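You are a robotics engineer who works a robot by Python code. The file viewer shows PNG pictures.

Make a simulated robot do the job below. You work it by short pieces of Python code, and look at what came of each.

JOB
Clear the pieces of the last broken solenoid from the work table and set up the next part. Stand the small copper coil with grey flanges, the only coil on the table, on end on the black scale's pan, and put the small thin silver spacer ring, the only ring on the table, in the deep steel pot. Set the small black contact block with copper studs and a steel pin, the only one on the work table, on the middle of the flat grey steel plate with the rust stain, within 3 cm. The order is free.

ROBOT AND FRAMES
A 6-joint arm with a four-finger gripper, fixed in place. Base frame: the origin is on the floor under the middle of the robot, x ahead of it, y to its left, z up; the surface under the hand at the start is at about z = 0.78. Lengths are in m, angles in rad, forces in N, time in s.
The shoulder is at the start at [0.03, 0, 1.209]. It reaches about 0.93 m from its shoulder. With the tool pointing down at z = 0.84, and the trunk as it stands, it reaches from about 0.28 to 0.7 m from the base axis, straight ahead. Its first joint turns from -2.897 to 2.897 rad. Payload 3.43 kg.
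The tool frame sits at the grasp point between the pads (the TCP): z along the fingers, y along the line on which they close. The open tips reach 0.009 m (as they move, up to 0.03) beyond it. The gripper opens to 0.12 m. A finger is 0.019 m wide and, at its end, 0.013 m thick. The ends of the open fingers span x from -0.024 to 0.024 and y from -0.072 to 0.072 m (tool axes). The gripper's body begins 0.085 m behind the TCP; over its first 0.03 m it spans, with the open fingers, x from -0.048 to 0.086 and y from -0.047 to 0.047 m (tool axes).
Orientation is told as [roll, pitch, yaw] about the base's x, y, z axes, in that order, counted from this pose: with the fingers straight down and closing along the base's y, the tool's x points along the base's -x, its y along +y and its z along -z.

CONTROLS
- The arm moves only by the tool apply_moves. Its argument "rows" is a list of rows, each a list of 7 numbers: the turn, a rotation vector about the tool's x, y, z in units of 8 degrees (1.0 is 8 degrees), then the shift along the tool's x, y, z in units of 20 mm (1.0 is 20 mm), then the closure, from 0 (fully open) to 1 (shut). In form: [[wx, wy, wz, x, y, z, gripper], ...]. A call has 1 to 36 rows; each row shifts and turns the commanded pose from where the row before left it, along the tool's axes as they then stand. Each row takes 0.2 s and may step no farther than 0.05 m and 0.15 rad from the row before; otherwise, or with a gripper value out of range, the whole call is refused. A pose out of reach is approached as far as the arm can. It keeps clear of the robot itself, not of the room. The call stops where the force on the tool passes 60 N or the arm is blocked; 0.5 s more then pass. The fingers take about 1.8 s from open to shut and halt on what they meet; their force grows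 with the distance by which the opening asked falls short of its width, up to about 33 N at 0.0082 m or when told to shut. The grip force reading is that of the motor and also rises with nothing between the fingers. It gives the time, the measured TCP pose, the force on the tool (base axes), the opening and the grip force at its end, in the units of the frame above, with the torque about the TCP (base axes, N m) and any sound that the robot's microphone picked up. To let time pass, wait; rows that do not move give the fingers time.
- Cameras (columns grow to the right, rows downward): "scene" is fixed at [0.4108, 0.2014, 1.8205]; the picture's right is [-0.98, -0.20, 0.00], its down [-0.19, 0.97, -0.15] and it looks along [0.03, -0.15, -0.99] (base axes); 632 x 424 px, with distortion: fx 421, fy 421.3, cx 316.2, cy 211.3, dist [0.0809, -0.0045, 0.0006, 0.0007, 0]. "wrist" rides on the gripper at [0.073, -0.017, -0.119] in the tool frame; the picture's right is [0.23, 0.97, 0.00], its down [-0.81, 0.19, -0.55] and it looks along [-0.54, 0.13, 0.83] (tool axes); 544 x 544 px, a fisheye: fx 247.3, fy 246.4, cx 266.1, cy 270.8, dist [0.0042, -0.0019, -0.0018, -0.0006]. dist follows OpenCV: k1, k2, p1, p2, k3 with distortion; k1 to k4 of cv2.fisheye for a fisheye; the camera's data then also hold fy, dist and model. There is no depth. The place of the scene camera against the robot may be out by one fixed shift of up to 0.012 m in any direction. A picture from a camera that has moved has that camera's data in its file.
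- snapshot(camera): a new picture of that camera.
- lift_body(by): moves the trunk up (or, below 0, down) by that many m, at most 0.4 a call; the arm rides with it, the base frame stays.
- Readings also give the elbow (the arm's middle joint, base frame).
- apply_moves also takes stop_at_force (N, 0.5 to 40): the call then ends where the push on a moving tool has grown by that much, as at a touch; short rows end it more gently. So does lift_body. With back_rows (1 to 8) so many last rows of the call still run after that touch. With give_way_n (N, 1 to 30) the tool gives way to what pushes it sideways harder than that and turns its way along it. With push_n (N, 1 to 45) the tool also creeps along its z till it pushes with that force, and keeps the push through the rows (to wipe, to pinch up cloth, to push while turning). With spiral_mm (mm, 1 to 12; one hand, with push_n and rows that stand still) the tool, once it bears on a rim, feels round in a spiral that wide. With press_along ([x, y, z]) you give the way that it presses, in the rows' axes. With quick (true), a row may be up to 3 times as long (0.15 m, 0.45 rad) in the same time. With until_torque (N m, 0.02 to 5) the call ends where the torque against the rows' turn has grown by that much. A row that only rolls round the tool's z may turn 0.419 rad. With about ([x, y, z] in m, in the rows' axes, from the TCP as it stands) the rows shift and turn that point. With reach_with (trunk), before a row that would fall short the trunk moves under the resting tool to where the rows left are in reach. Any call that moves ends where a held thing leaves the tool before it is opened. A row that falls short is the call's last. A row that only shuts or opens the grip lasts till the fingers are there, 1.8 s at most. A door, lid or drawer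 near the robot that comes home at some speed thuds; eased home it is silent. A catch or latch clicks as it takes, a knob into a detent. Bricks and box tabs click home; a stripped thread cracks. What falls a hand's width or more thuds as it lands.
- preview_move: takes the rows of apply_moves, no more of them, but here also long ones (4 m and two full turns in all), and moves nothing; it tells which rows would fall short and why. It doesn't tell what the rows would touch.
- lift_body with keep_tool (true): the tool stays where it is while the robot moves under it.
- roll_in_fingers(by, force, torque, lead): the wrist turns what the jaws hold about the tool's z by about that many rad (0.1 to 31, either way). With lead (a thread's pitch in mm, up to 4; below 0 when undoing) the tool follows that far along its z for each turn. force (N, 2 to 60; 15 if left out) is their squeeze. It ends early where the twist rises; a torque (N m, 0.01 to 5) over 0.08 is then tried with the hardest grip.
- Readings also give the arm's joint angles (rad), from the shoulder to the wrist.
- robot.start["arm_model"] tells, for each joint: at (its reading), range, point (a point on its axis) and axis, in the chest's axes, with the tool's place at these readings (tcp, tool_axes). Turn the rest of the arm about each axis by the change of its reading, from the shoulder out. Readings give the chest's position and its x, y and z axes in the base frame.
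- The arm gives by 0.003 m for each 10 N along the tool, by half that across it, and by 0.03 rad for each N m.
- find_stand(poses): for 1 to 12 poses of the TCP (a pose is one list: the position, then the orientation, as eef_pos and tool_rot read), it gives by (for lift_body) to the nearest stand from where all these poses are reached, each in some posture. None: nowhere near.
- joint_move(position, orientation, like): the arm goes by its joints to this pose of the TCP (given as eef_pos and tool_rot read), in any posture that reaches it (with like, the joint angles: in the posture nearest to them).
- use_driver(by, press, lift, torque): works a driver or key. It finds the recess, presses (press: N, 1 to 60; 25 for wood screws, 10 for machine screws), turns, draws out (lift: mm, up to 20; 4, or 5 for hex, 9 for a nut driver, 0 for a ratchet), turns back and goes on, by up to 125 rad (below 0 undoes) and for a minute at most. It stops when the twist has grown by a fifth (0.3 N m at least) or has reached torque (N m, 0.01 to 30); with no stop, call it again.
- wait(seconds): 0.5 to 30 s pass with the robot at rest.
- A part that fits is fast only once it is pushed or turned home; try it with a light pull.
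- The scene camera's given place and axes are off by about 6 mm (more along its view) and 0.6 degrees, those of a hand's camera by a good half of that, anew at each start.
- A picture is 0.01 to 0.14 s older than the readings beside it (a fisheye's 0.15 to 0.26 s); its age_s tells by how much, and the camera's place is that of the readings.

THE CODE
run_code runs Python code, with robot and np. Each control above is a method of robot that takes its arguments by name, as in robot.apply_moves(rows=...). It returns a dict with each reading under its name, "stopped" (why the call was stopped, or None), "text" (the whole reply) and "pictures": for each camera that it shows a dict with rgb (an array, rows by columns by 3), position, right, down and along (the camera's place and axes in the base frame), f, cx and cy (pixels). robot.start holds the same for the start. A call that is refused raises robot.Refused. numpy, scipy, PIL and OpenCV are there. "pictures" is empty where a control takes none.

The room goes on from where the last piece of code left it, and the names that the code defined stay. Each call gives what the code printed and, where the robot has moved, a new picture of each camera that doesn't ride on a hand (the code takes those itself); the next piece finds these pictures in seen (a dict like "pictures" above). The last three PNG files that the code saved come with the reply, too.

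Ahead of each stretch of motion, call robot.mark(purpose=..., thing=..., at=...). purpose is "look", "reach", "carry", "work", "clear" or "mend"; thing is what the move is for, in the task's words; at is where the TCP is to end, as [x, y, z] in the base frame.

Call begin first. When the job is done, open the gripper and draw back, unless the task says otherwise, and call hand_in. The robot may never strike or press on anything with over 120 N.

Request:
begin()

```text
The code runs in /workdir/runs/start0.
time: 0.0
eef_pos: [0.3082, 0.2889, 1.0784]
tool_rot: [0.0, 0.0, 0.001]
contact_force: [0.2, -0.2, -0.6]
moment: [0.0, -0.04, 0.01]
opening: 0.1194
finger_force: 0.0
joint angles: [-0.805, 0.316, 0.0, 2.044, 0.0, 0.782, 0.805]
elbow: [0.1319, 0.1045, 1.5311]
trunk travel left (down, up): [-0.121, 0.319]
chest position: [-0.0008, -0.0003, 1.2091]
chest axes: [[1.0, 0.0002, 0.0], [-0.0002, 1.0, 0.0], [0.0, 0.0, 1.0]]
at 0 s; pictures: scene
```

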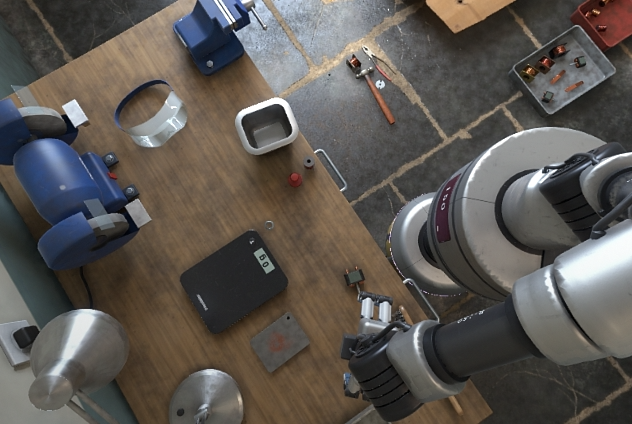

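```python
from PIL import Image
import cv2
print({k:v for k,v in robot.start.items() if k not in('pictures','text')})
s=robot.snapshot(camera='scene'); S=s['pictures']['scene']
w=robot.snapshot(camera='wrist'); W=w['pictures']['wrist']
print({k:v for k,v in S.items() if k!='rgb'})
print({k:v for k,v in W.items() if k!='rgb'})
Image.fromarray(S['rgb']).resize((1580,1060),Image.LANCZOS).save('s.png')
Image.fromarray(W['rgb']).resize((1088,1088),Image.LANCZOS).save('w.png')
Image.fromarray(S['rgb'][80:320,220:400]).resize((900,1200),Image.LANCZOS).save('s2.png')
```

```text
{'stopped': None, 'time': 0.0, 'eef_pos': [0.3082, 0.2889, 1.0784], 'tool_rot': [0.0, 0.0, 0.001], 'contact_force': [0.2, -0.2, -0.6], 'moment': [0.0, -0.04, 0.01], 'opening': 0.1194, 'finger_force': 0.0, 'joint angles': [-0.805, 0.316, 0.0, 2.044, 0.0, 0.782, 0.805], 'elbow': [0.1319, 0.1045, 1.5311], 'trunk travel left (down, up)': [-0.121, 0.319], 'chest position': [-0.0008, -0.0003, 1.2091], 'chest axes': [[1.0, 0.0002, 0.0], [-0.0002, 1.0, 0.0], [0.0, 0.0, 1.0]], 'arm_model': {'at': [-0.80442, 0.31608, 0.0, 2.04343, -0.00017, 0.78191, 0.80425], 'range': [[-2.86234, 2.86234], [-1.46608, 2.05949], [0.0, 0.0], [0.03491, 2.56563], [-2.86234, 2.86234], [-2.00713, 2.00713], [-3.00197, 3.00197]], 'point': [[0.03, 0.0, -0.1638], [0.03, 0.0, 0.0], [0.0529, 0.0238, 0.1008], [0.1306, 0.1045, 0.3246], [0.1999, 0.1765, 0.2765], [0.3084, 0.2891, 0.1191], [0.3084, 0.2891, 0.0491]], 'axis': [[0.0, 0.0, -1.0], [-0.7204, 0.6936, 0.0], [0.0, 0.0, 0.0], [-0.7204, 0.6936, 0.0], [0.4887, 0.5076, -0.7095], [-0.7204, 0.6935, -0.0001], [0.0001, 0.0, -1.0]], 'slides': [False, False, False, False, False, False, False], 'tcp': [0.3084, 0.2891, -0.1289], 'tool_axes': [[-1.0, -0.0003, -0.0001], [-0.0003, 1.0, 0.0], [0.0001, 0.0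, -1.0]]}}
{'position': array([0.4108, 0.2014, 1.8205]), 'right': array([-0.9806, -0.1959,  0.    ]), 'down': array([-0.1936,  0.9691, -0.1526]), 'along': array([ 0.0299, -0.1497, -0.9883]), 'f': 421.0, 'cx': 316.2, 'cy': 211.3, 'fy': 421.3, 'dist': array([ 0.0809, -0.0045,  0.0006,  0.0007,  0.    ]), 'model': 'radial', 'age_s': 0.106}
{'position': array([0.2342, 0.2719, 1.2002]), 'right': array([-2.302e-01,  9.731e-01,  4.000e-04]), 'down': array([0.8108, 0.1915, 0.5531]), 'along': array([ 0.5382,  0.1276, -0.8331]), 'f': 247.3, 'cx': 266.1, 'cy': 270.8, 'fy': 246.4, 'dist': array([ 0.0042, -0.0019, -0.0018, -0.0006]), 'model': 'fisheye', 'age_s': 0.25}
at 0 s; pictures: s.png, w.png, s2.png
```

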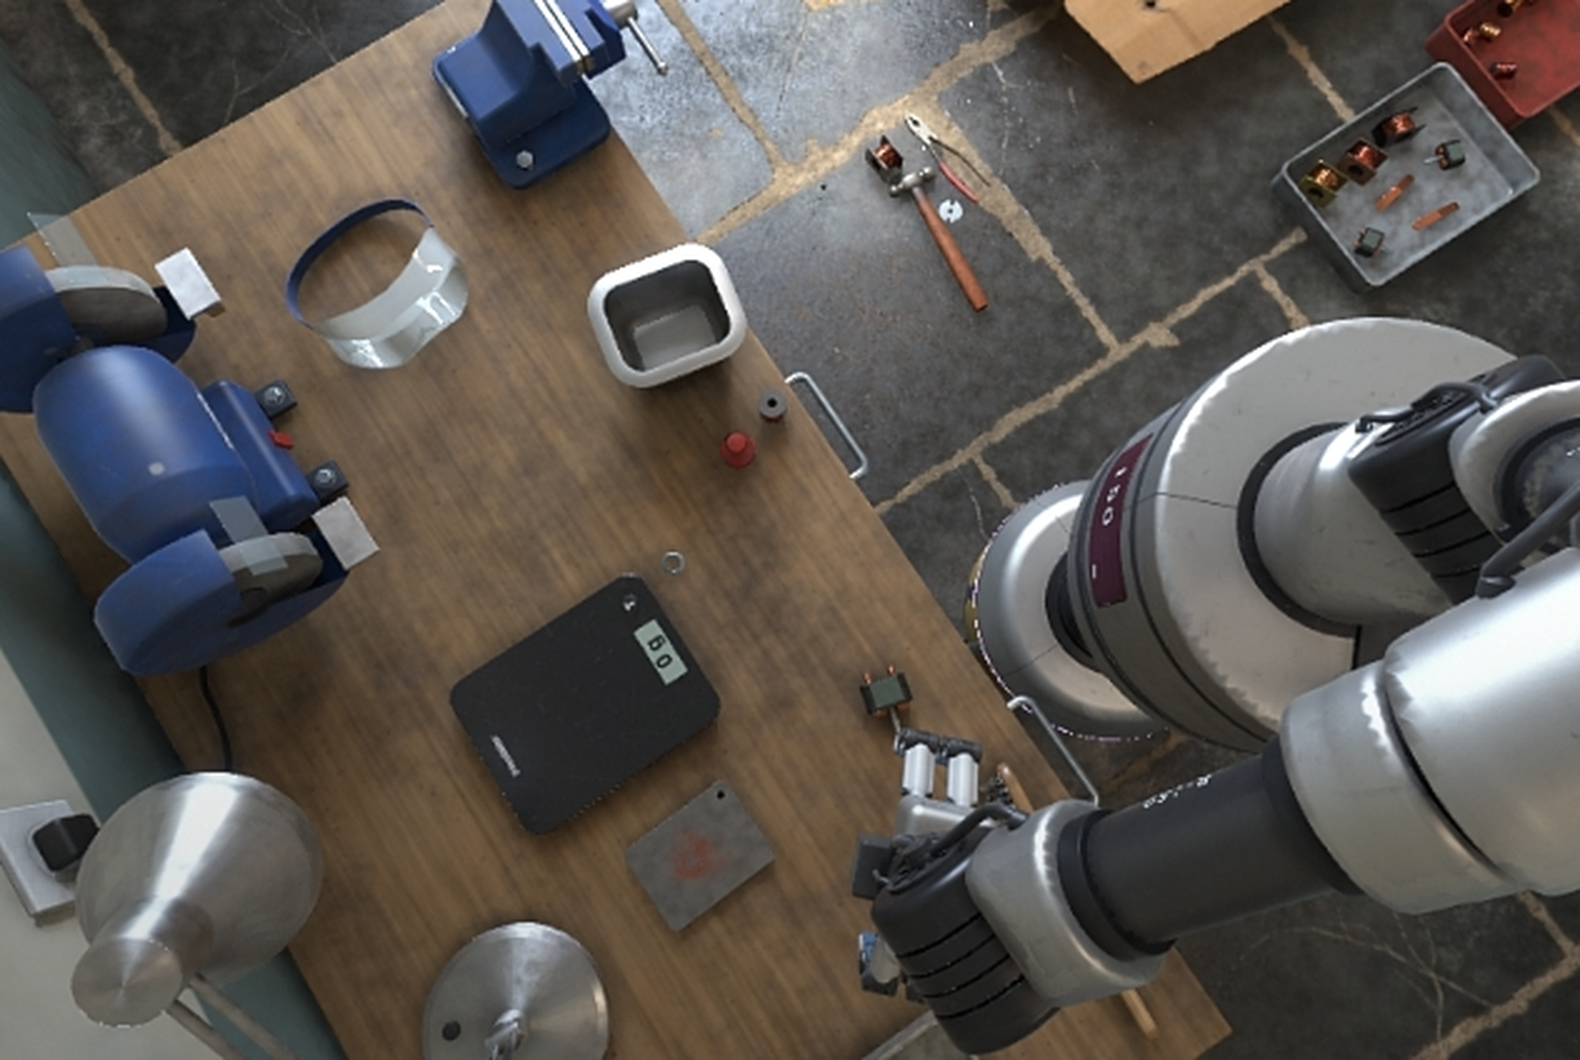

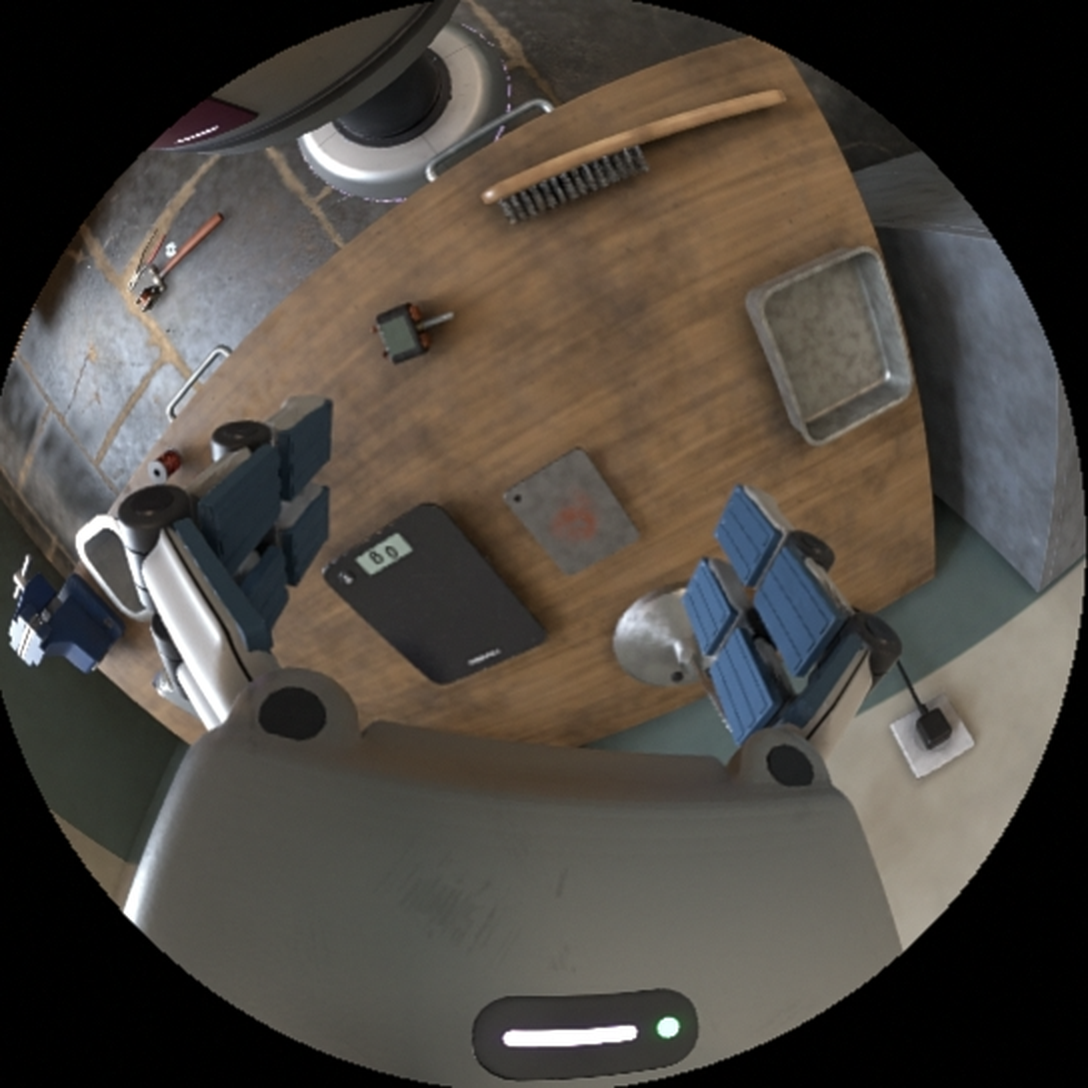

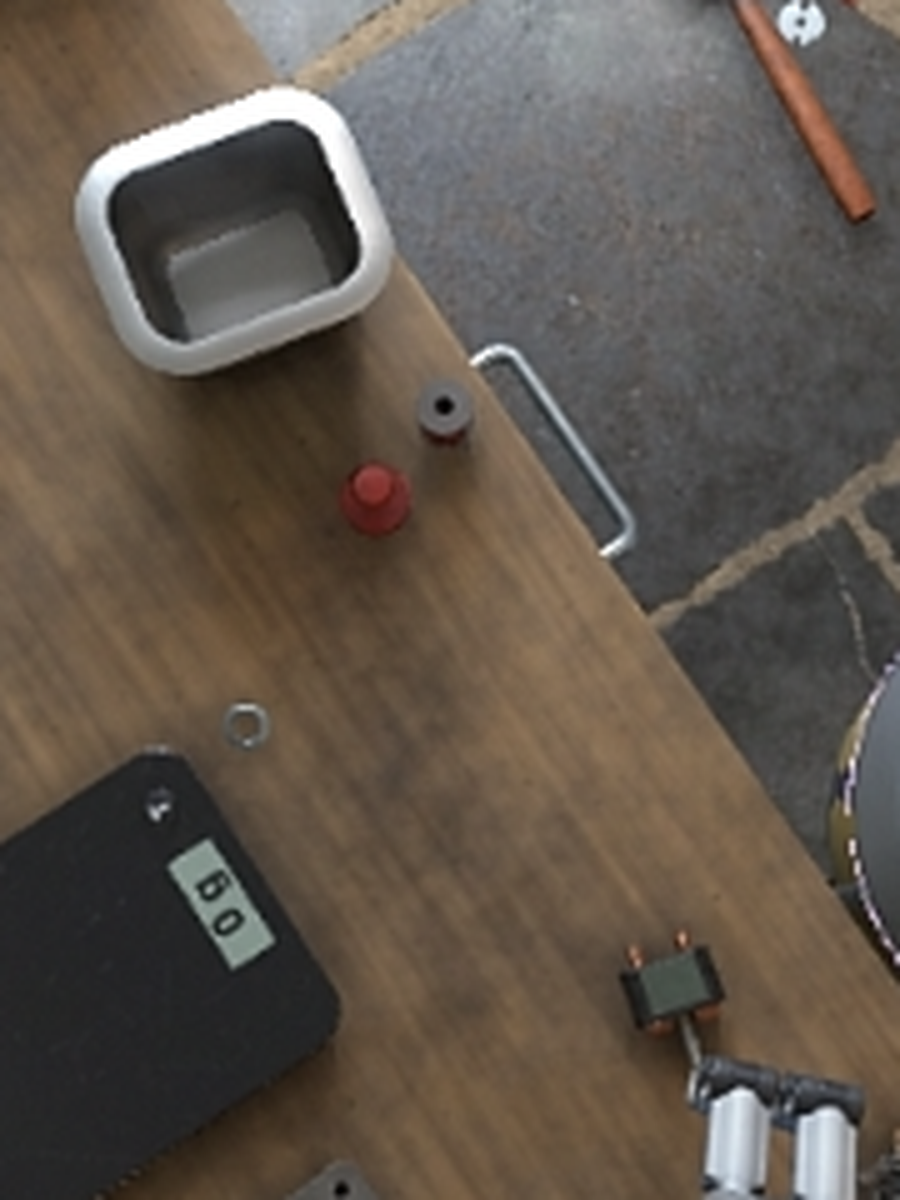

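```python
from scipy.spatial.transform import Rotation as Rot
from PIL import ImageDraw
def K(c): return np.array([[c['f'],0,c['cx']],[0,c['fy'],c['cy']],[0,0,1.]])
def Rc(c): return np.array([c['right'],c['down'],c['along']],float).T
def ray(c,u,v):
    p=np.array([[[u,v]]],float)
    if c['model']=='fisheye':
        x=(u-c['cx'])/c['f'];y=(v-c['cy'])/c['fy'];td=np.hypot(x,y);t=td;k=c['dist']
        for _ in range(20): t=td/(1+k[0]*t**2+k[1]*t**4+k[2]*t**6+k[3]*t**8)
        d=np.array([np.sin(t)*x/td,np.sin(t)*y/td,np.cos(t)])
    else:
        q=cv2.undistortPoints(p,K(c),np.array(c['dist']))[0,0]; d=np.array([q[0],q[1],1.])
    d=Rc(c)@d
    return d/np.linalg.norm(d)
def onz(c,u,v,z):
    d=ray(c,u,v);o=np.array(c['position']);return o+d*(z-o[2])/d[2]
def proj(c,P):
    P=np.atleast_2d(P);q=(P-np.array(c['position']))@Rc(c)
    if c['model']=='fisheye':
        r=np.hypot(q[:,0],q[:,1]);t=np.arctan2(r,q[:,2]);k=c['dist']
        td=t*(1+k[0]*t**2+k[1]*t**4+k[2]*t**6+k[3]*t**8)
        return np.c_[c['cx']+c['f']*td*q[:,0]/r,c['cy']+c['fy']*td*q[:,1]/r]
    return cv2.projectPoints(q,np.zeros(3),np.zeros(3),K(c),np.array(c['dist']))[0][:,0]
def tri(*obs):
    A=np.zeros((3,3));b=np.zeros(3);L=[]
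    for c,u,v in obs:
        d=ray(c,u,v);M=np.eye(3)-np.outer(d,d);A+=M;b+=M@np.array(c['position']);L.append((M,np.array(c['position'])))
    P=np.linalg.solve(A,b)
    return P.round(4),[round(float(np.linalg.norm(M@(P-o))),4) for M,o in L]
def snap(cam,n=4):
    L=[robot.snapshot(camera=cam)['pictures'][cam] for _ in range(n)]
    c=dict(L[-1]);c['rgb']=np.mean([l['rgb'].astype(float) for l in L],0).round().astype(np.uint8);return c
def crop(c,u,v,h,sc=None,g=1.0,pts=None,tick=5):
    u=int(round(u));v=int(round(v));sc=sc or int(500/(2*h))
    a=(255*(c['rgb']/255.)**g).astype(np.uint8)
    im=Image.fromarray(a).crop((u-h,v-h,u+h,v+h)).resize((2*h*sc,2*h*sc),Image.BICUBIC)
    d=ImageDraw.Draw(im)
    for x in range(u-h,u+h):
        if x%tick==0:
            X=(x-(u-h)+.5)*sc;d.line([X,0,X,6],fill='yellow')
            if x%(2*tick)==0:d.text((X-8,7),str(x),fill='yellow')
    for y in range(v-h,v+h):
        if y%tick==0:
            Y=(y-(v-h)+.5)*sc;d.line([0,Y,6,Y],fill='yellow')
            if y%(2*tick)==0:d.text((8,Y-5),str(y),fill='yellow')
    if pts is not None:
        for p in pts:
            X=(p[0]-(u-h)+.5)*sc;Y=(p[1]-(v-h)+.5)*sc;d.ellipse([X-2,Y-2,X+2,Y+2],fill='lime')
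    return im
def sheet(ims,name,cols=None):
    cols=cols or len(ims);w=max(i.width for i in ims);h=max(i.height for i in ims);rows=-(-len(ims)//cols)
    o=Image.new('RGB',(w*cols,h*rows))
    for k,i in enumerate(ims):o.paste(i,((k%cols)*w,(k//cols)*h))
    o.save(name)
S0=snap('scene',6);W0=snap('wrist',6)
sheet([crop(S0,354,280,25,14,.7),crop(W0,205,165,25,14,.7),crop(S0,280,342,35,10,.7),crop(W0,286,255,35,10,.7)],'a.png',2)
sheet([crop(S0,303,170,25,14,.7),crop(W0,83,233,25,14,.7),crop(S0,269,225,14,25,.7),crop(S0,267,126,35,10,.7)],'b.png',2)
sheet([crop(S0,234,282,60,6,.7),crop(W0,217,296,60,6,.7)],'c.png',2)
```

```text
at 0 s; pictures: a.png, b.png, c.png
```

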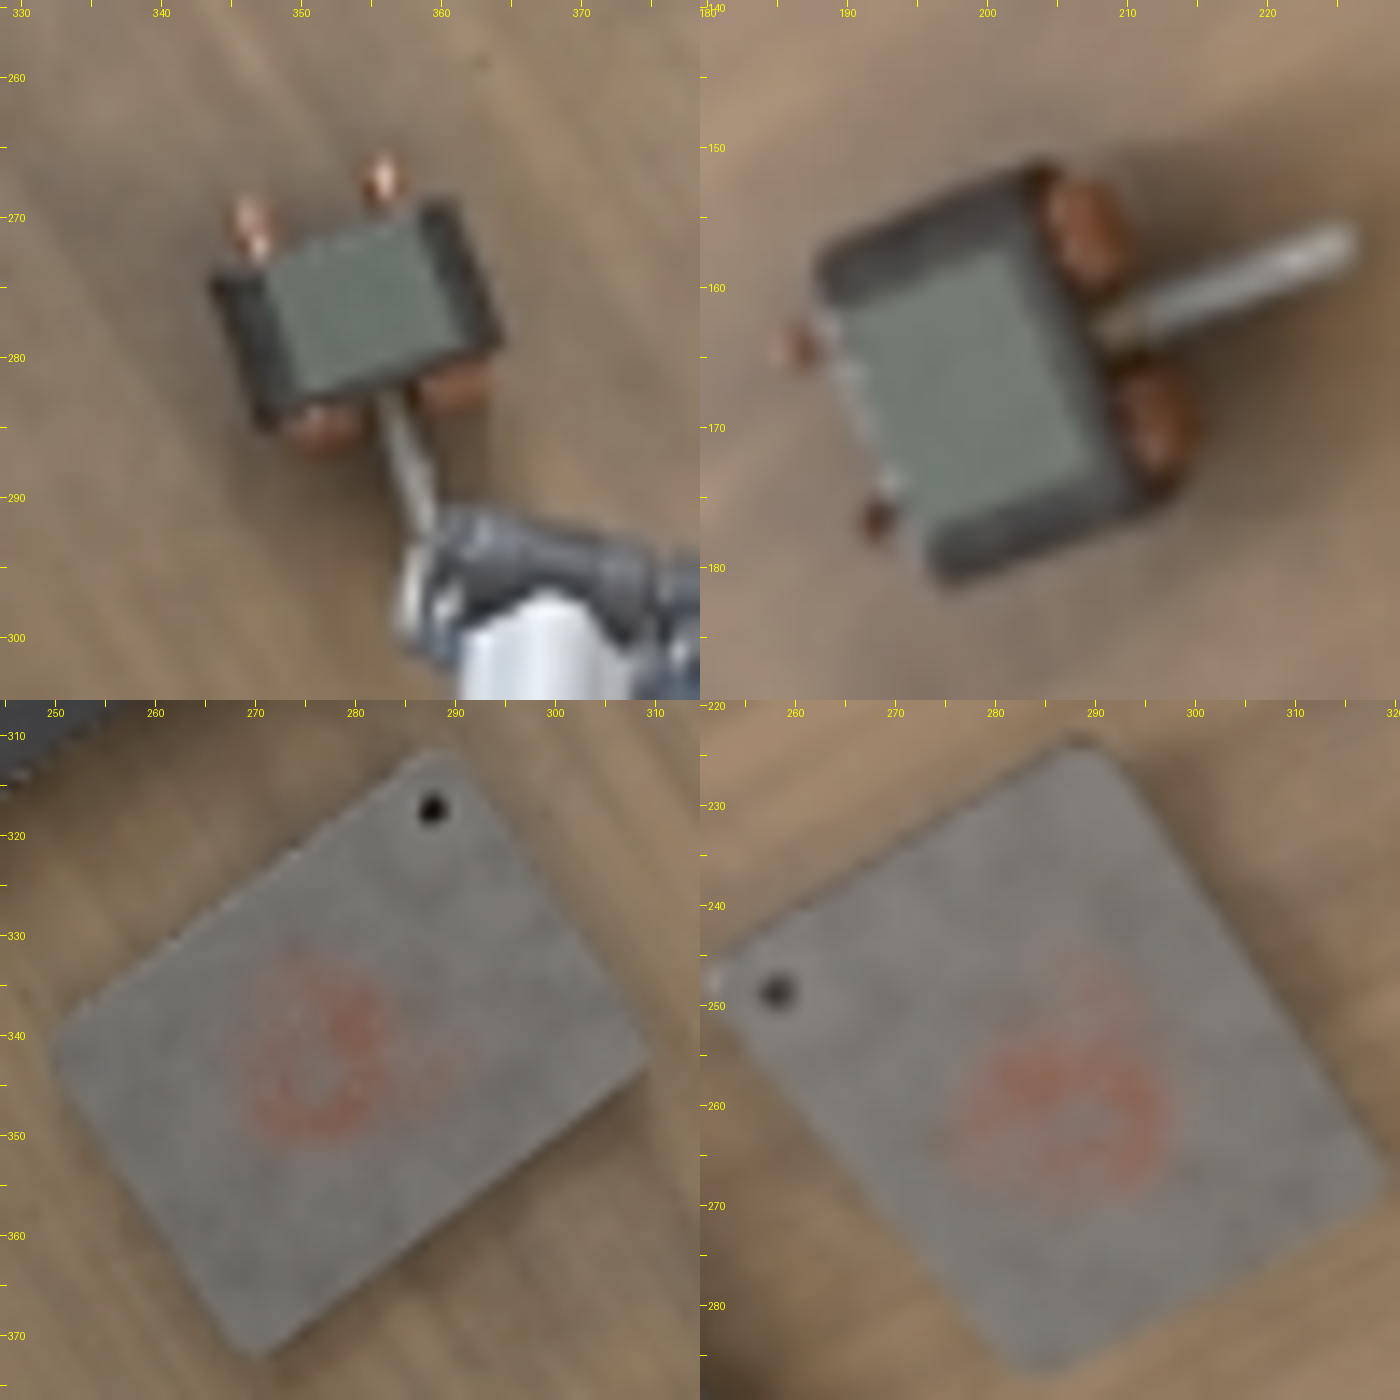

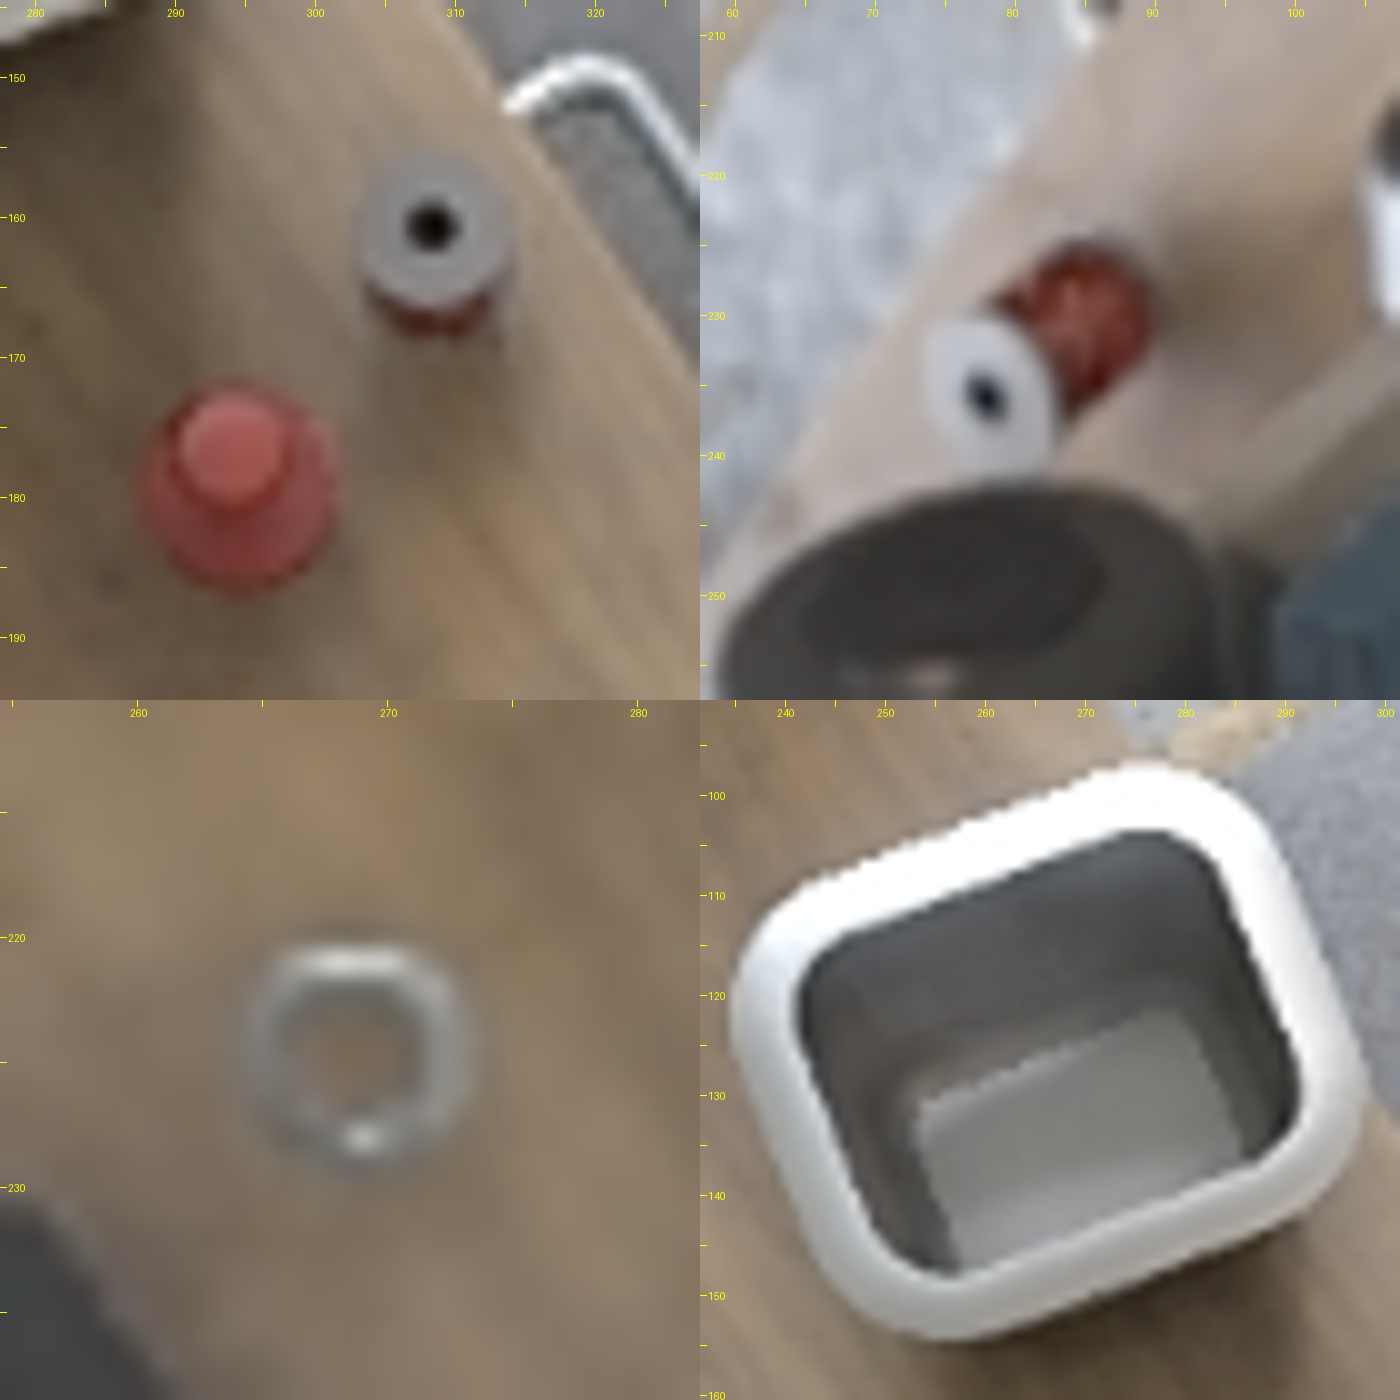

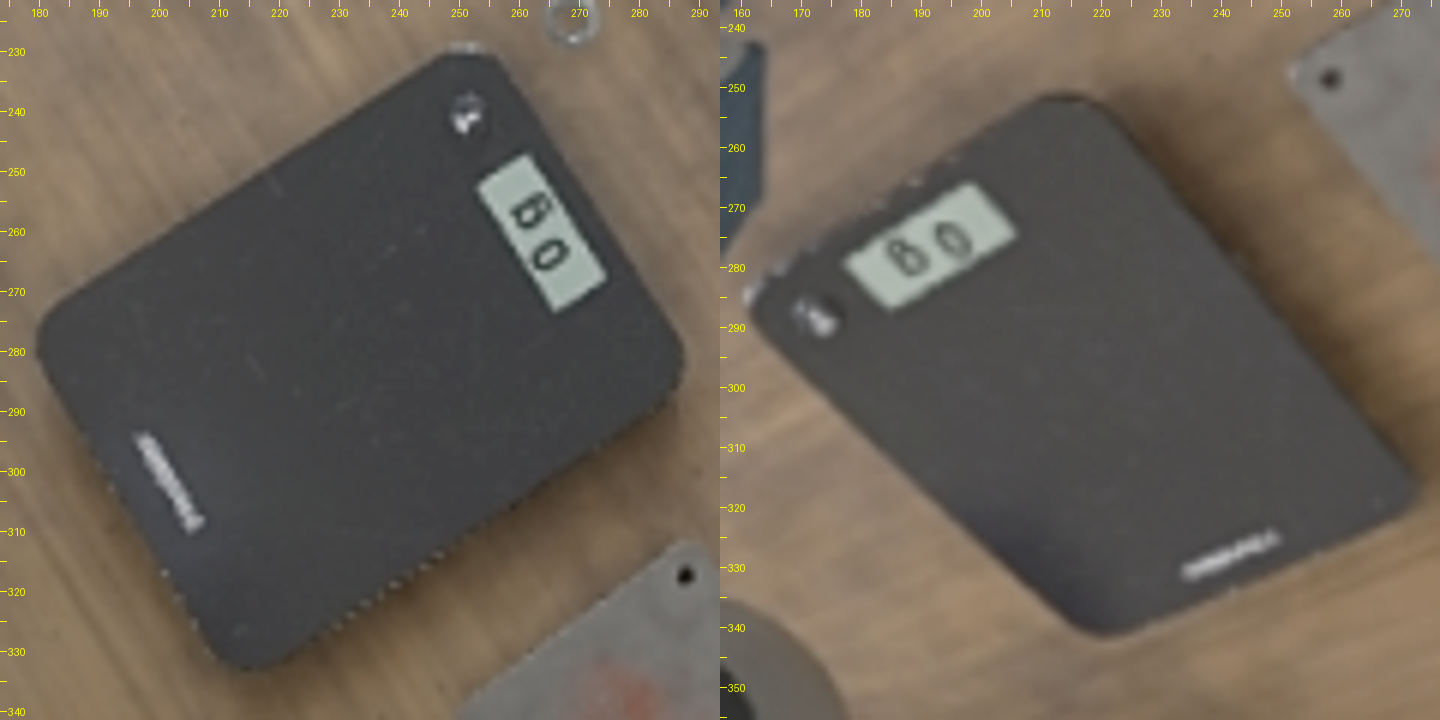

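```python
M={'hole':((287.7,317.4),(258.1,248.7)),
'coil':((308.3,160.7),(78,235.8)),
'blocktop':((354.2,276.4),(198.4,167.2)),
'lcd1':((261.5,247),(176.7,279.3)),'lcd2':((252.8,252.5),(184.8,287.3)),'lcd3':((266,273.6),(206.2,274.5)),'lcd4':((274.7,267.8),(198.2,265.6)),
'logo':((201.6,301.7),(241.5,328)),
'pl2':((310,342),(288.5,222.7)),'pl3':((269.7,373),(320,267.5)),'pl4':((249.2,341.7),(284,287.7))}
for k,(a,b) in M.items(): print(k,tri((S0,*a),(W0,*b)), onz(S0,*a,.785).round(4),onz(W0,*b,.785).round(4))
print('ring',onz(S0,268.8,224.6,.783), onz(S0,264.2,224.6,.783)-onz(S0,273.5,224.6,.783))
print('red',onz(S0,294.5,179.5,.79))
for z in(.80,.81):
  print(z,[onz(S0,*p,z).round(4) for p in [(343.3,274.3),(360.5,268.6),(364.6,279.2),(347.2,285.4)]])
  print(z,[onz(W0,*p,z).round(4) for p in [(196,182),(187.3,157.8),(201,152.5),(209,177.5),(226,156.7)]])
print('pot',[onz(S0,267,125.5,z).round(4) for z in(.86,.88,.9,.93)])
```

```text
hole (array([0.4589, 0.3092, 0.7805]), [0.0002, 0.0002]) [0.4587 0.3085 0.785 ] [0.4565 0.309  0.785 ]
coil (array([ 0.4842, -0.0693,  0.8208]), [0.0004, 0.0004]) [ 0.4872 -0.0786  0.785 ] [ 0.5075 -0.1018  0.785 ]
blocktop (array([0.321 , 0.1817, 0.803 ]), [0.0019, 0.0019]) [0.3206 0.1829 0.785 ] [0.3238 0.1759 0.785 ]
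lcd1 (array([0.5537, 0.1582, 0.8033]), [0.0002, 0.0002]) [0.5563 0.1576 0.785 ] [0.5683 0.1528 0.785 ]
lcd2 (array([0.5717, 0.1756, 0.8016]), [0.0003, 0.0003]) [0.5742 0.1748 0.785 ] [0.5859 0.1719 0.785 ]
lcd3 (array([0.5301, 0.2182, 0.7984]), [0.0002, 0.0002]) [0.5317 0.2183 0.785 ] [0.54   0.2166 0.785 ]
lcd4 (array([0.5125, 0.2005, 0.7985]), [0.0002, 0.0002]) [0.5139 0.2006 0.785 ] [0.5218 0.1979 0.785 ]
logo (array([0.6642, 0.3124, 0.7996]), [0.0018, 0.0018]) [0.6678 0.3121 0.785 ] [0.6801 0.3157 0.785 ]
pl2 (array([0.3954, 0.3537, 0.7735]), [0.0008, 0.0008]) [0.3955 0.3528 0.785 ] [0.3911 0.3508 0.785 ]
pl3 (array([0.4736, 0.4411, 0.7783]), [0.0017, 0.0017]) [0.4738 0.4378 0.785 ] [0.4694 0.4401 0.785 ]
pl4 (array([0.5359, 0.381 , 0.7848]), [0.0013, 0.0013]) [0.5361 0.3797 0.785 ] [0.5357 0.3823 0.785 ]
ring [0.55089542 0.09995149 0.783     ] [0.02257188 0.00449366 0.        ]
red [ 0.51105607 -0.0230198   0.79      ]
0.8 [array([0.3483, 0.1835, 0.8   ]), array([0.3104, 0.1621, 0.8   ]), array([0.2964, 0.1848, 0.8   ]), array([0.3344, 0.2072, 0.8   ])]
0.8 [array([0.3466, 0.179 , 0.8   ]), array([0.3076, 0.1583, 0.8   ]), array([0.2954, 0.1799, 0.8   ]), array([0.3351, 0.1998, 0.8   ]), array([0.2955, 0.2213, 0.8   ])]
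0.81 [array([0.3489, 0.1837, 0.81  ]), array([0.3114, 0.1625, 0.81  ]), array([0.2976, 0.1849, 0.81  ]), array([0.3352, 0.2072, 0.81  ])]
0.81 [array([0.3437, 0.1813, 0.81  ]), array([0.3057, 0.1611, 0.81  ]), array([0.2939, 0.1822, 0.81  ]), array([0.3325, 0.2016, 0.81  ]), array([0.294 , 0.2226, 0.81  ])]
pot [array([ 0.5948, -0.1232,  0.86  ]), array([ 0.5909, -0.1164,  0.88  ]), array([ 0.5871, -0.1096,  0.9   ]), array([ 0.5814, -0.0995,  0.93  ])]
at 0 s; pictures: none, as the robot has not moved
```

```python
R0=np.diag([-1.,1,-1])
def Rof(rpy): return Rot.from_euler('xyz',rpy).as_matrix()@R0
st={'p':np.array(robot.start['eef_pos']),'R':Rof(robot.start['tool_rot']),'g':0.0,'last':robot.start}
def gof(op): return float(np.clip(1-op/0.12,0,1))
def smoothpath(pts,rad=0.05):
    pts=[np.array(p,float) for p in pts];out=[pts[0]]
    for i in range(1,len(pts)-1):
        a,b,c=pts[i-1:i+2];la=np.linalg.norm(b-a);lc=np.linalg.norm(c-b)
        A=b+(a-b)/la*min(rad,la*.5);C=b+(c-b)/lc*min(rad,lc*.5)
        for t in np.linspace(0,1,15):out.append((1-t)**2*A+2*t*(1-t)*b+t*t*C)
    out.append(pts[-1]);out=np.array(out)
    s=np.r_[0,np.cumsum(np.linalg.norm(np.diff(out,axis=0),axis=1)+1e-12)]
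    return out,s
def plan(way,rpy=None,g=None,step=0.035,rad=0.05,tspan=(0,1),gspan=(0,1),nmin=2):
    P,s=smoothpath([st['p']]+list(way),rad);L=s[-1]
    Ra=st['R'];Rb=Ra if rpy is None else Rof(rpy);rv=Rot.from_matrix(Ra.T@Rb).as_rotvec()
    g0=st['g'];g1=g0 if g is None else g
    for n in range(nmin,37):
        k=np.arange(n)+.5;v=np.minimum(1,np.minimum(k/2.,(n-k)/2.5));f=np.r_[0,np.cumsum(v)]/v.sum()
        fr=np.clip((f-tspan[0])/(tspan[1]-tspan[0]),0,1)
        if np.diff(f).max()*L<=step and np.diff(fr).max()*np.linalg.norm(rv)<=0.14:break
    fg=np.clip((f-gspan[0])/(gspan[1]-gspan[0]),0,1)
    rows=[];p=st['p'];R=Ra
    for i in range(1,n+1):
        q=np.array([np.interp(f[i]*L,s,P[:,j]) for j in range(3)]);Rn=Ra@Rot.from_rotvec(rv*fr[i]).as_matrix()
        rows.append([*map(float,Rot.from_matrix(R.T@Rn).as_rotvec()/np.radians(8)),*map(float,R.T@(q-p)/0.02),float(g0+(g1-g0)*fg[i])]);p=q;R=Rn
    return rows
def do(rows,**kw):
    r=robot.apply_moves(rows=rows,**kw)
    st['p']=np.array(r['eef_pos']);st['R']=Rof(r['tool_rot']);st['g']=rows[-1][6];st['last']=r
    print(len(rows),'rows |',r['text'].replace('\n',' | '));return r
yawB=np.radians(-61)
rows=plan([[0.321,0.182,0.93],[0.321,0.182,0.875]],[0,0,yawB],gof(0.075),tspan=(0,.9))
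print(robot.preview_move(rows=rows)['text'])
robot.mark(purpose='reach',thing='black contact block',at=[0.321,0.182,0.808])
r=do(rows)
W1=snap('wrist');Image.fromarray(W1['rgb']).resize((1088,1088),Image.LANCZOS).save('w.png')
```

```text
every row is in reach
11 rows | time: 2.6 | eef_pos: [0.3204, 0.1834, 0.8758] | tool_rot: [-0.003, -0.001, -1.063] | contact_force: [-0.2, -0.5, -1.6] | moment: [0.05, -0.02, -0.01] | opening: 0.0762 | finger_force: 0.1 | joint angles: [-0.562, 0.747, 0.0, 2.274, -0.019, 0.124, 1.646] | elbow: [0.2584, 0.1423, 1.445] | joints allow a turn about the tool's z of: [1.396, -4.712] | trunk travel left (down, up): [-0.121, 0.319] | chest position: [-0.0008, -0.0003, 1.2091] | chest axes: [[1.0, 0.0, 0.0], [0.0, 1.0, 0.0], [0.0, 0.0, 1.0]]
at 3 s; pictures: scene, w.png
```

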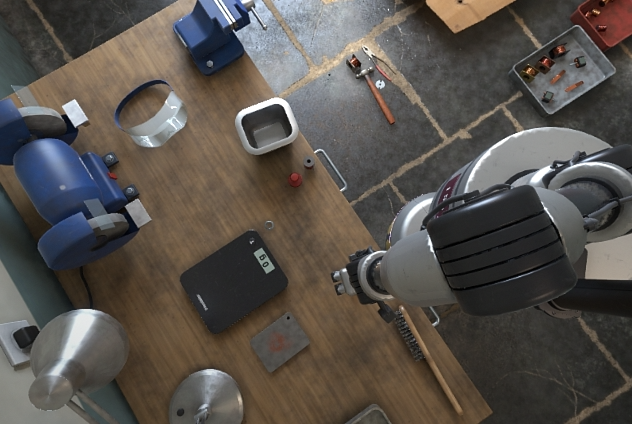

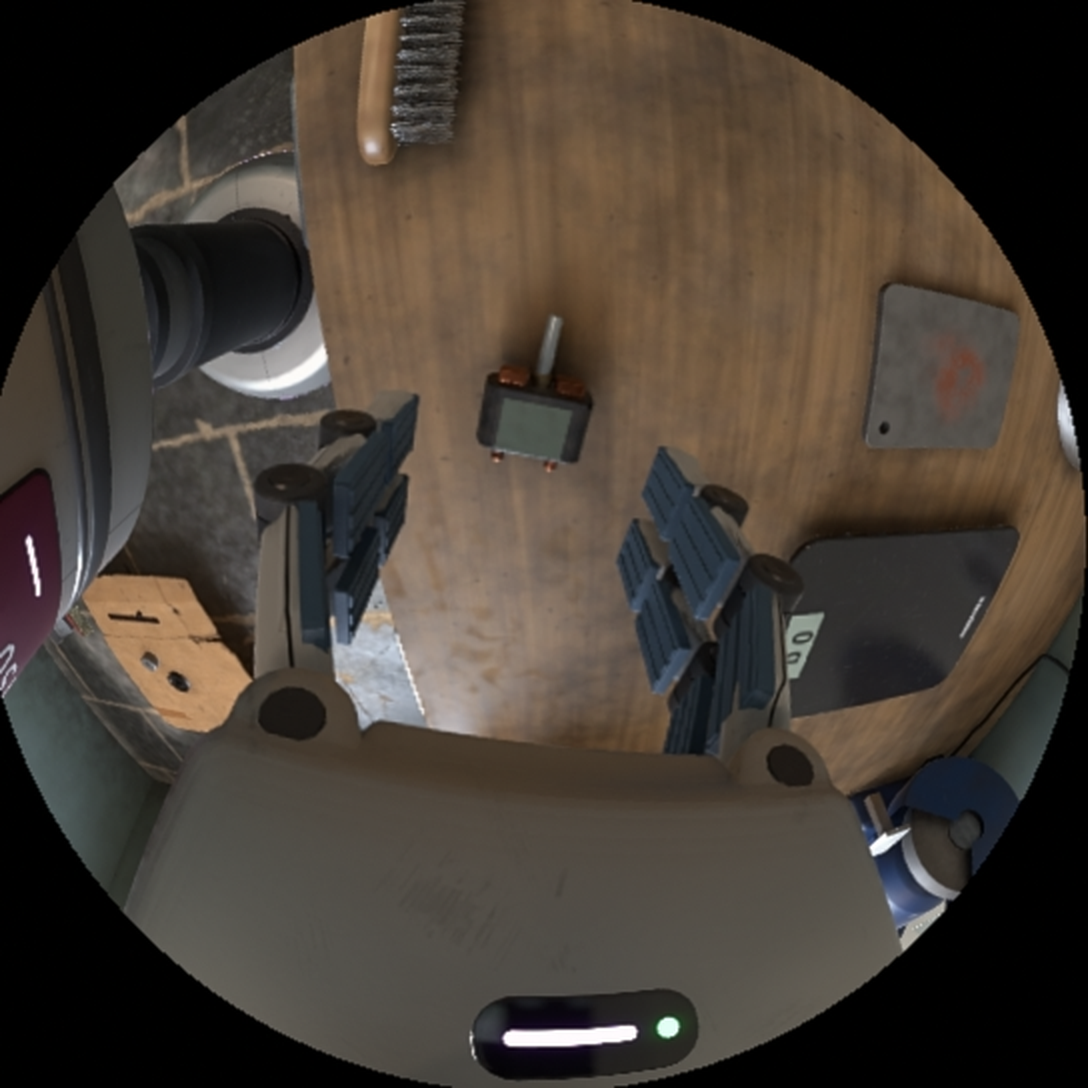

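```python
T1=(st['p'].copy(),st['R'].copy());T0=(np.array(robot.start['eef_pos']),Rof(robot.start['tool_rot']))
sheet([crop(W1,268,197,44,8,.7),crop(W1,470,185,50,7,.7),crop(W1,195,225,44,8,.6),crop(W1,330,255,44,8,.6)],'a.png',2)
sheet([crop(W0,155,230,44,8,.6),crop(W0,365,272,44,8,.6)],'b.png',2)
print(T1[1].T@(W1['position']-T1[0]),T0[1].T@(W0['position']-T0[0]))
```

```text
[ 0.0720988  -0.01887923 -0.11951606] [ 0.07401696 -0.01692599 -0.1218    ]
at 3 s; pictures: a.png, b.png
```

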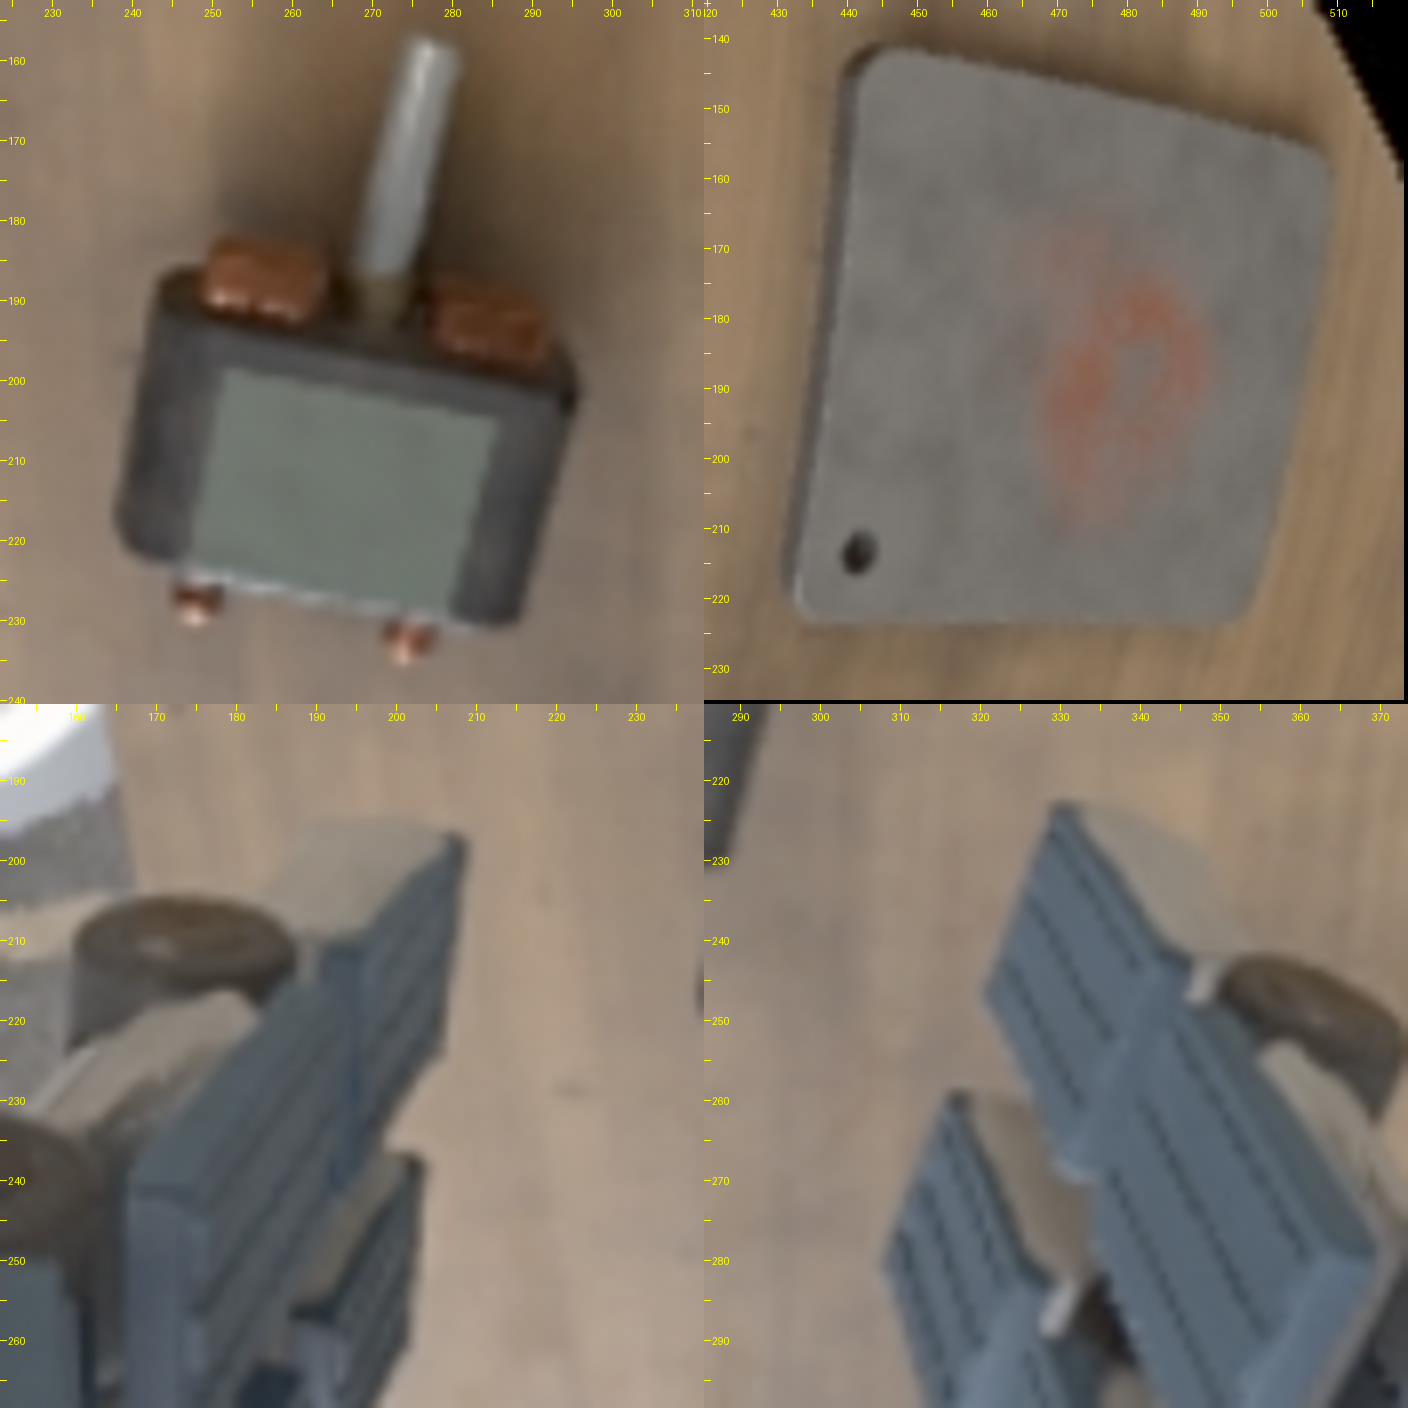

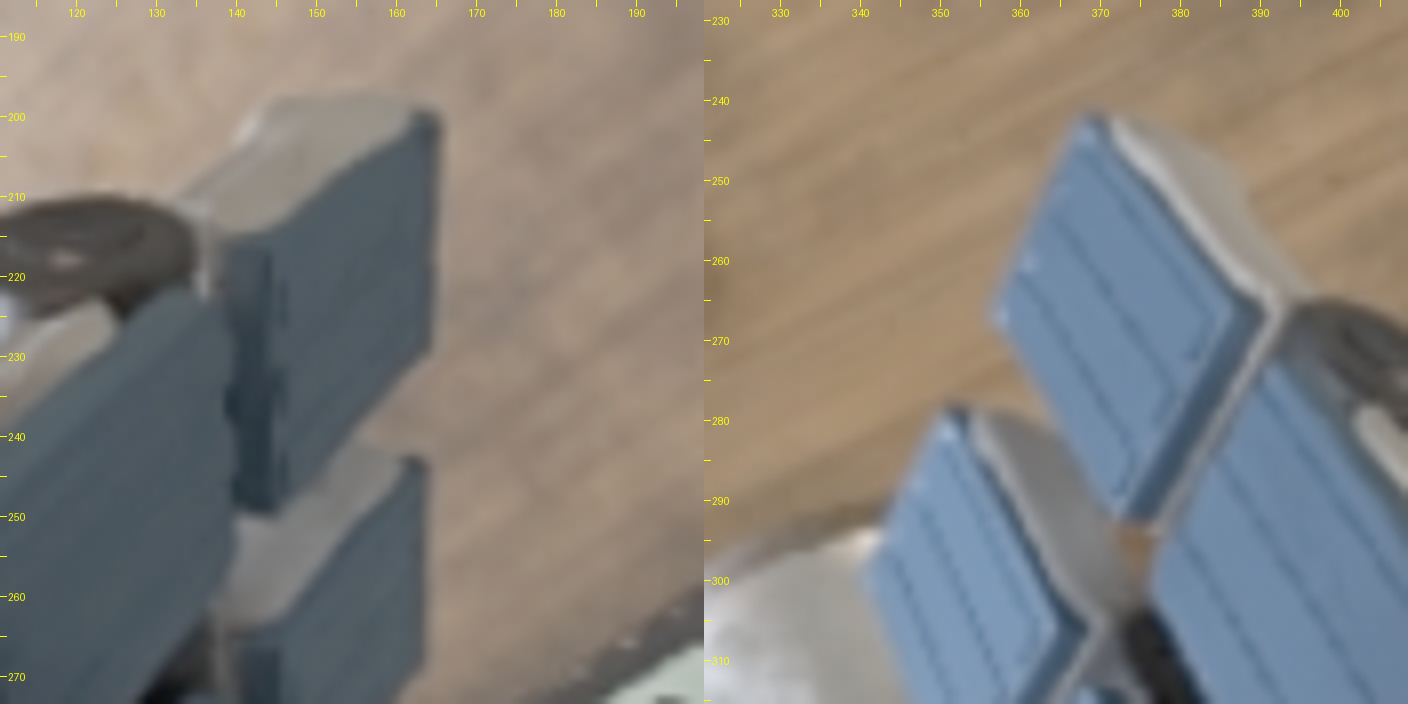

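```python
print(w['text']);print(w.keys())
for i in range(3):
    q=robot.snapshot(camera='wrist');print(q.get('eef_pos'),q.get('tool_rot'),q['pictures']['wrist']['position'],q['pictures']['wrist']['along'])
print(T0[1].T@Rc(W0),T1[1].T@Rc(W1))
Rct=T0[1].T@Rc(W0)
CT=dict(W0);CT['position']=np.array([0.073,-0.017,-0.119]);CT['right'],CT['down'],CT['along']=Rct.T
def ony(c,u,v,y):
    d=ray(c,u,v);o=np.array(c['position']);return o+d*(y-o[1])/d[1]
def pair(a,b,op):
    da=ray(CT,*a);db=ray(CT,*b);da/=da[2];db/=db[2];t=op/np.linalg.norm(db-da)
    return (CT['position']+da*t).round(4),(CT['position']+db*t).round(4)
print('open');
for a,b in [((165.5,199.7),(367.2,241.7)),((164.5,229),(356,266.7)),((164,243),(350.2,278.3)),((163.5,268),(340.5,299))]:print(pair(a,b,.1194))
print('76')
for a,b in [((209,197),(328.7,222.7)),((205.8,224),(320.3,246.5)),((203.7,237),(315.8,259)),((201.3,260.5),(307.8,280.5))]:print(pair(a,b,.0762))
print('hole',tri((W0,258.1,248.7),(W1,441.4,213.4)),tri((W0,258.1,248.7),(W1,441.4,213.4),(S0,287.7,317.4)))
print('lab',tri((W0,201.7,157.2),(W1,251.5,198.3)),tri((W0,207.5,173),(W1,285.7,204.7)))
print('pin',tri((W0,226,156.7),(W1,277.8,157.7)))
for z in(.798,.803):
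  print([onz(W1,*p,z).round(4) for p in [(251.5,198.3),(285.7,204.7),(279.7,229.5),(247,223.8),(240,206),(292,216)]])
print([onz(W1,*p,.781).round(4) for p in [(441.5,139.5),(510.5,156.5),(497.5,224),(432,223.7)]])
```

```text
taken
dict_keys(['stopped', 'text', 'taken', 'pictures'])
None None [0.2691 0.2375 0.9953] [ 0.3721 -0.4117 -0.8319]
None None [0.2691 0.2375 0.9953] [ 0.3721 -0.4117 -0.8319]
None None [0.2691 0.2375 0.9953] [ 0.3721 -0.4117 -0.8319]
[[ 2.29226785e-01 -8.10991095e-01 -5.38327331e-01]
 [ 9.73329713e-01  1.90689104e-01  1.27061736e-01]
 [-4.00000000e-04 -5.53100000e-01  8.33100000e-01]] [[ 2.29265872e-01 -8.09983672e-01 -5.39853445e-01]
 [ 9.73295160e-01  1.90611171e-01  1.27454210e-01]
 [-2.49146719e-04 -5.54664622e-01  8.32061652e-01]]
open
(array([ 0.0248, -0.0627,  0.0072]), array([0.0259, 0.0567, 0.0072]))
(array([ 0.0065, -0.0624,  0.0073]), array([0.0075, 0.057 , 0.0073]))
(array([-0.003 , -0.0625,  0.0073]), array([-0.0018,  0.0569,  0.0073]))
(array([-0.021 , -0.0623,  0.0064]), array([-0.019 ,  0.057 ,  0.0064]))
76
(array([ 0.0247, -0.041 ,  0.0244]), array([0.0253, 0.0352, 0.0244]))
(array([ 0.0064, -0.0407,  0.0244]), array([0.0075, 0.0355, 0.0244]))
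(array([-0.0026, -0.0408,  0.0235]), array([-0.0019,  0.0354,  0.0235]))
(array([-0.0207, -0.0406,  0.0231]), array([-0.0201,  0.0356,  0.0231]))
hole (array([0.4555, 0.3115, 0.7824]), [0.0032, 0.0032]) (array([0.4583, 0.3112, 0.7787]), [0.0022, 0.0043, 0.0022])
lab (array([0.3076, 0.1746, 0.7622]), [0.002, 0.002]) (array([0.3458, 0.1836, 0.7232]), [0.002, 0.002])
pin (array([0.2856, 0.2288, 0.8616]), [0.0006, 0.0006])
[array([0.3   , 0.1849, 0.798 ]), array([0.3247, 0.1999, 0.798 ]), array([0.3369, 0.1799, 0.798 ]), array([0.3123, 0.1649, 0.798 ]), array([0.2973, 0.1734, 0.798 ]), array([0.3357, 0.1962, 0.798 ])]
[array([0.2993, 0.1862, 0.803 ]), array([0.3233, 0.2008, 0.803 ]), array([0.3351, 0.1814, 0.803 ]), array([0.3112, 0.1667, 0.803 ]), array([0.2966, 0.175 , 0.803 ]), array([0.3341, 0.1973, 0.803 ])]
[array([0.3868, 0.3581, 0.781 ]), array([0.4688, 0.4485, 0.781 ]), array([0.5363, 0.3871, 0.781 ]), array([0.4559, 0.2979, 0.781 ])]
at 3 s; pictures: none, as the robot has not moved
```

```python
from scipy.optimize import least_squares
mount=np.array([0.0733,-0.017,-0.1193])
def toolpose(c):
    R=Rc(c)@Rct.T;R=Rot.from_matrix(R).as_matrix();return np.array(c['position'])-R@mount,R
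def corr(c,x):
    c=dict(c)
    if c['model']=='fisheye':
        p,R=toolpose(c);c['position']=np.array(c['position'])+R@x[:3];M=Rc(c)@Rot.from_rotvec(x[3:6]).as_matrix()
    else:
        c['position']=np.array(c['position'])+x[6:9];M=Rc(c)@Rot.from_rotvec(x[9:12]).as_matrix()
    c['right'],c['down'],c['along']=M.T;return c
def ortho(c,z,x0,x1,y0,y1,res=0.001):
    xs=np.arange(x0,x1,res);ys=np.arange(y1,y0,-res);X,Y=np.meshgrid(xs,ys)
    uv=proj(c,np.c_[X.ravel(),Y.ravel(),np.full(X.size,z)]).reshape(*X.shape,2).astype(np.float32)
    return cv2.remap(c['rgb'],uv[...,0],uv[...,1],cv2.INTER_CUBIC)
CT['position']=mount
F=[(.1194,0,[((165.5,199.7),(367.2,241.7)),((164.5,229),(356,266.7)),((164,243),(350.2,278.3)),((163.5,268),(340.5,299))]),
(.0762,1,[((209,197),(328.7,222.7)),((205.8,224),(320.3,246.5)),((203.7,237),(315.8,259)),((201.3,260.5),(307.8,280.5))])]
sheet([crop(W1,403,323,25,14,.7),crop(W1,486,308,25,14,.7)],'a.png',2)
sheet([Image.fromarray(ortho(c,.777,.15,.7,0,.55,.0008)) for c in (S0,W0,W1)],'b.png',2)
```

```text
at 3 s; pictures: a.png, b.png
```

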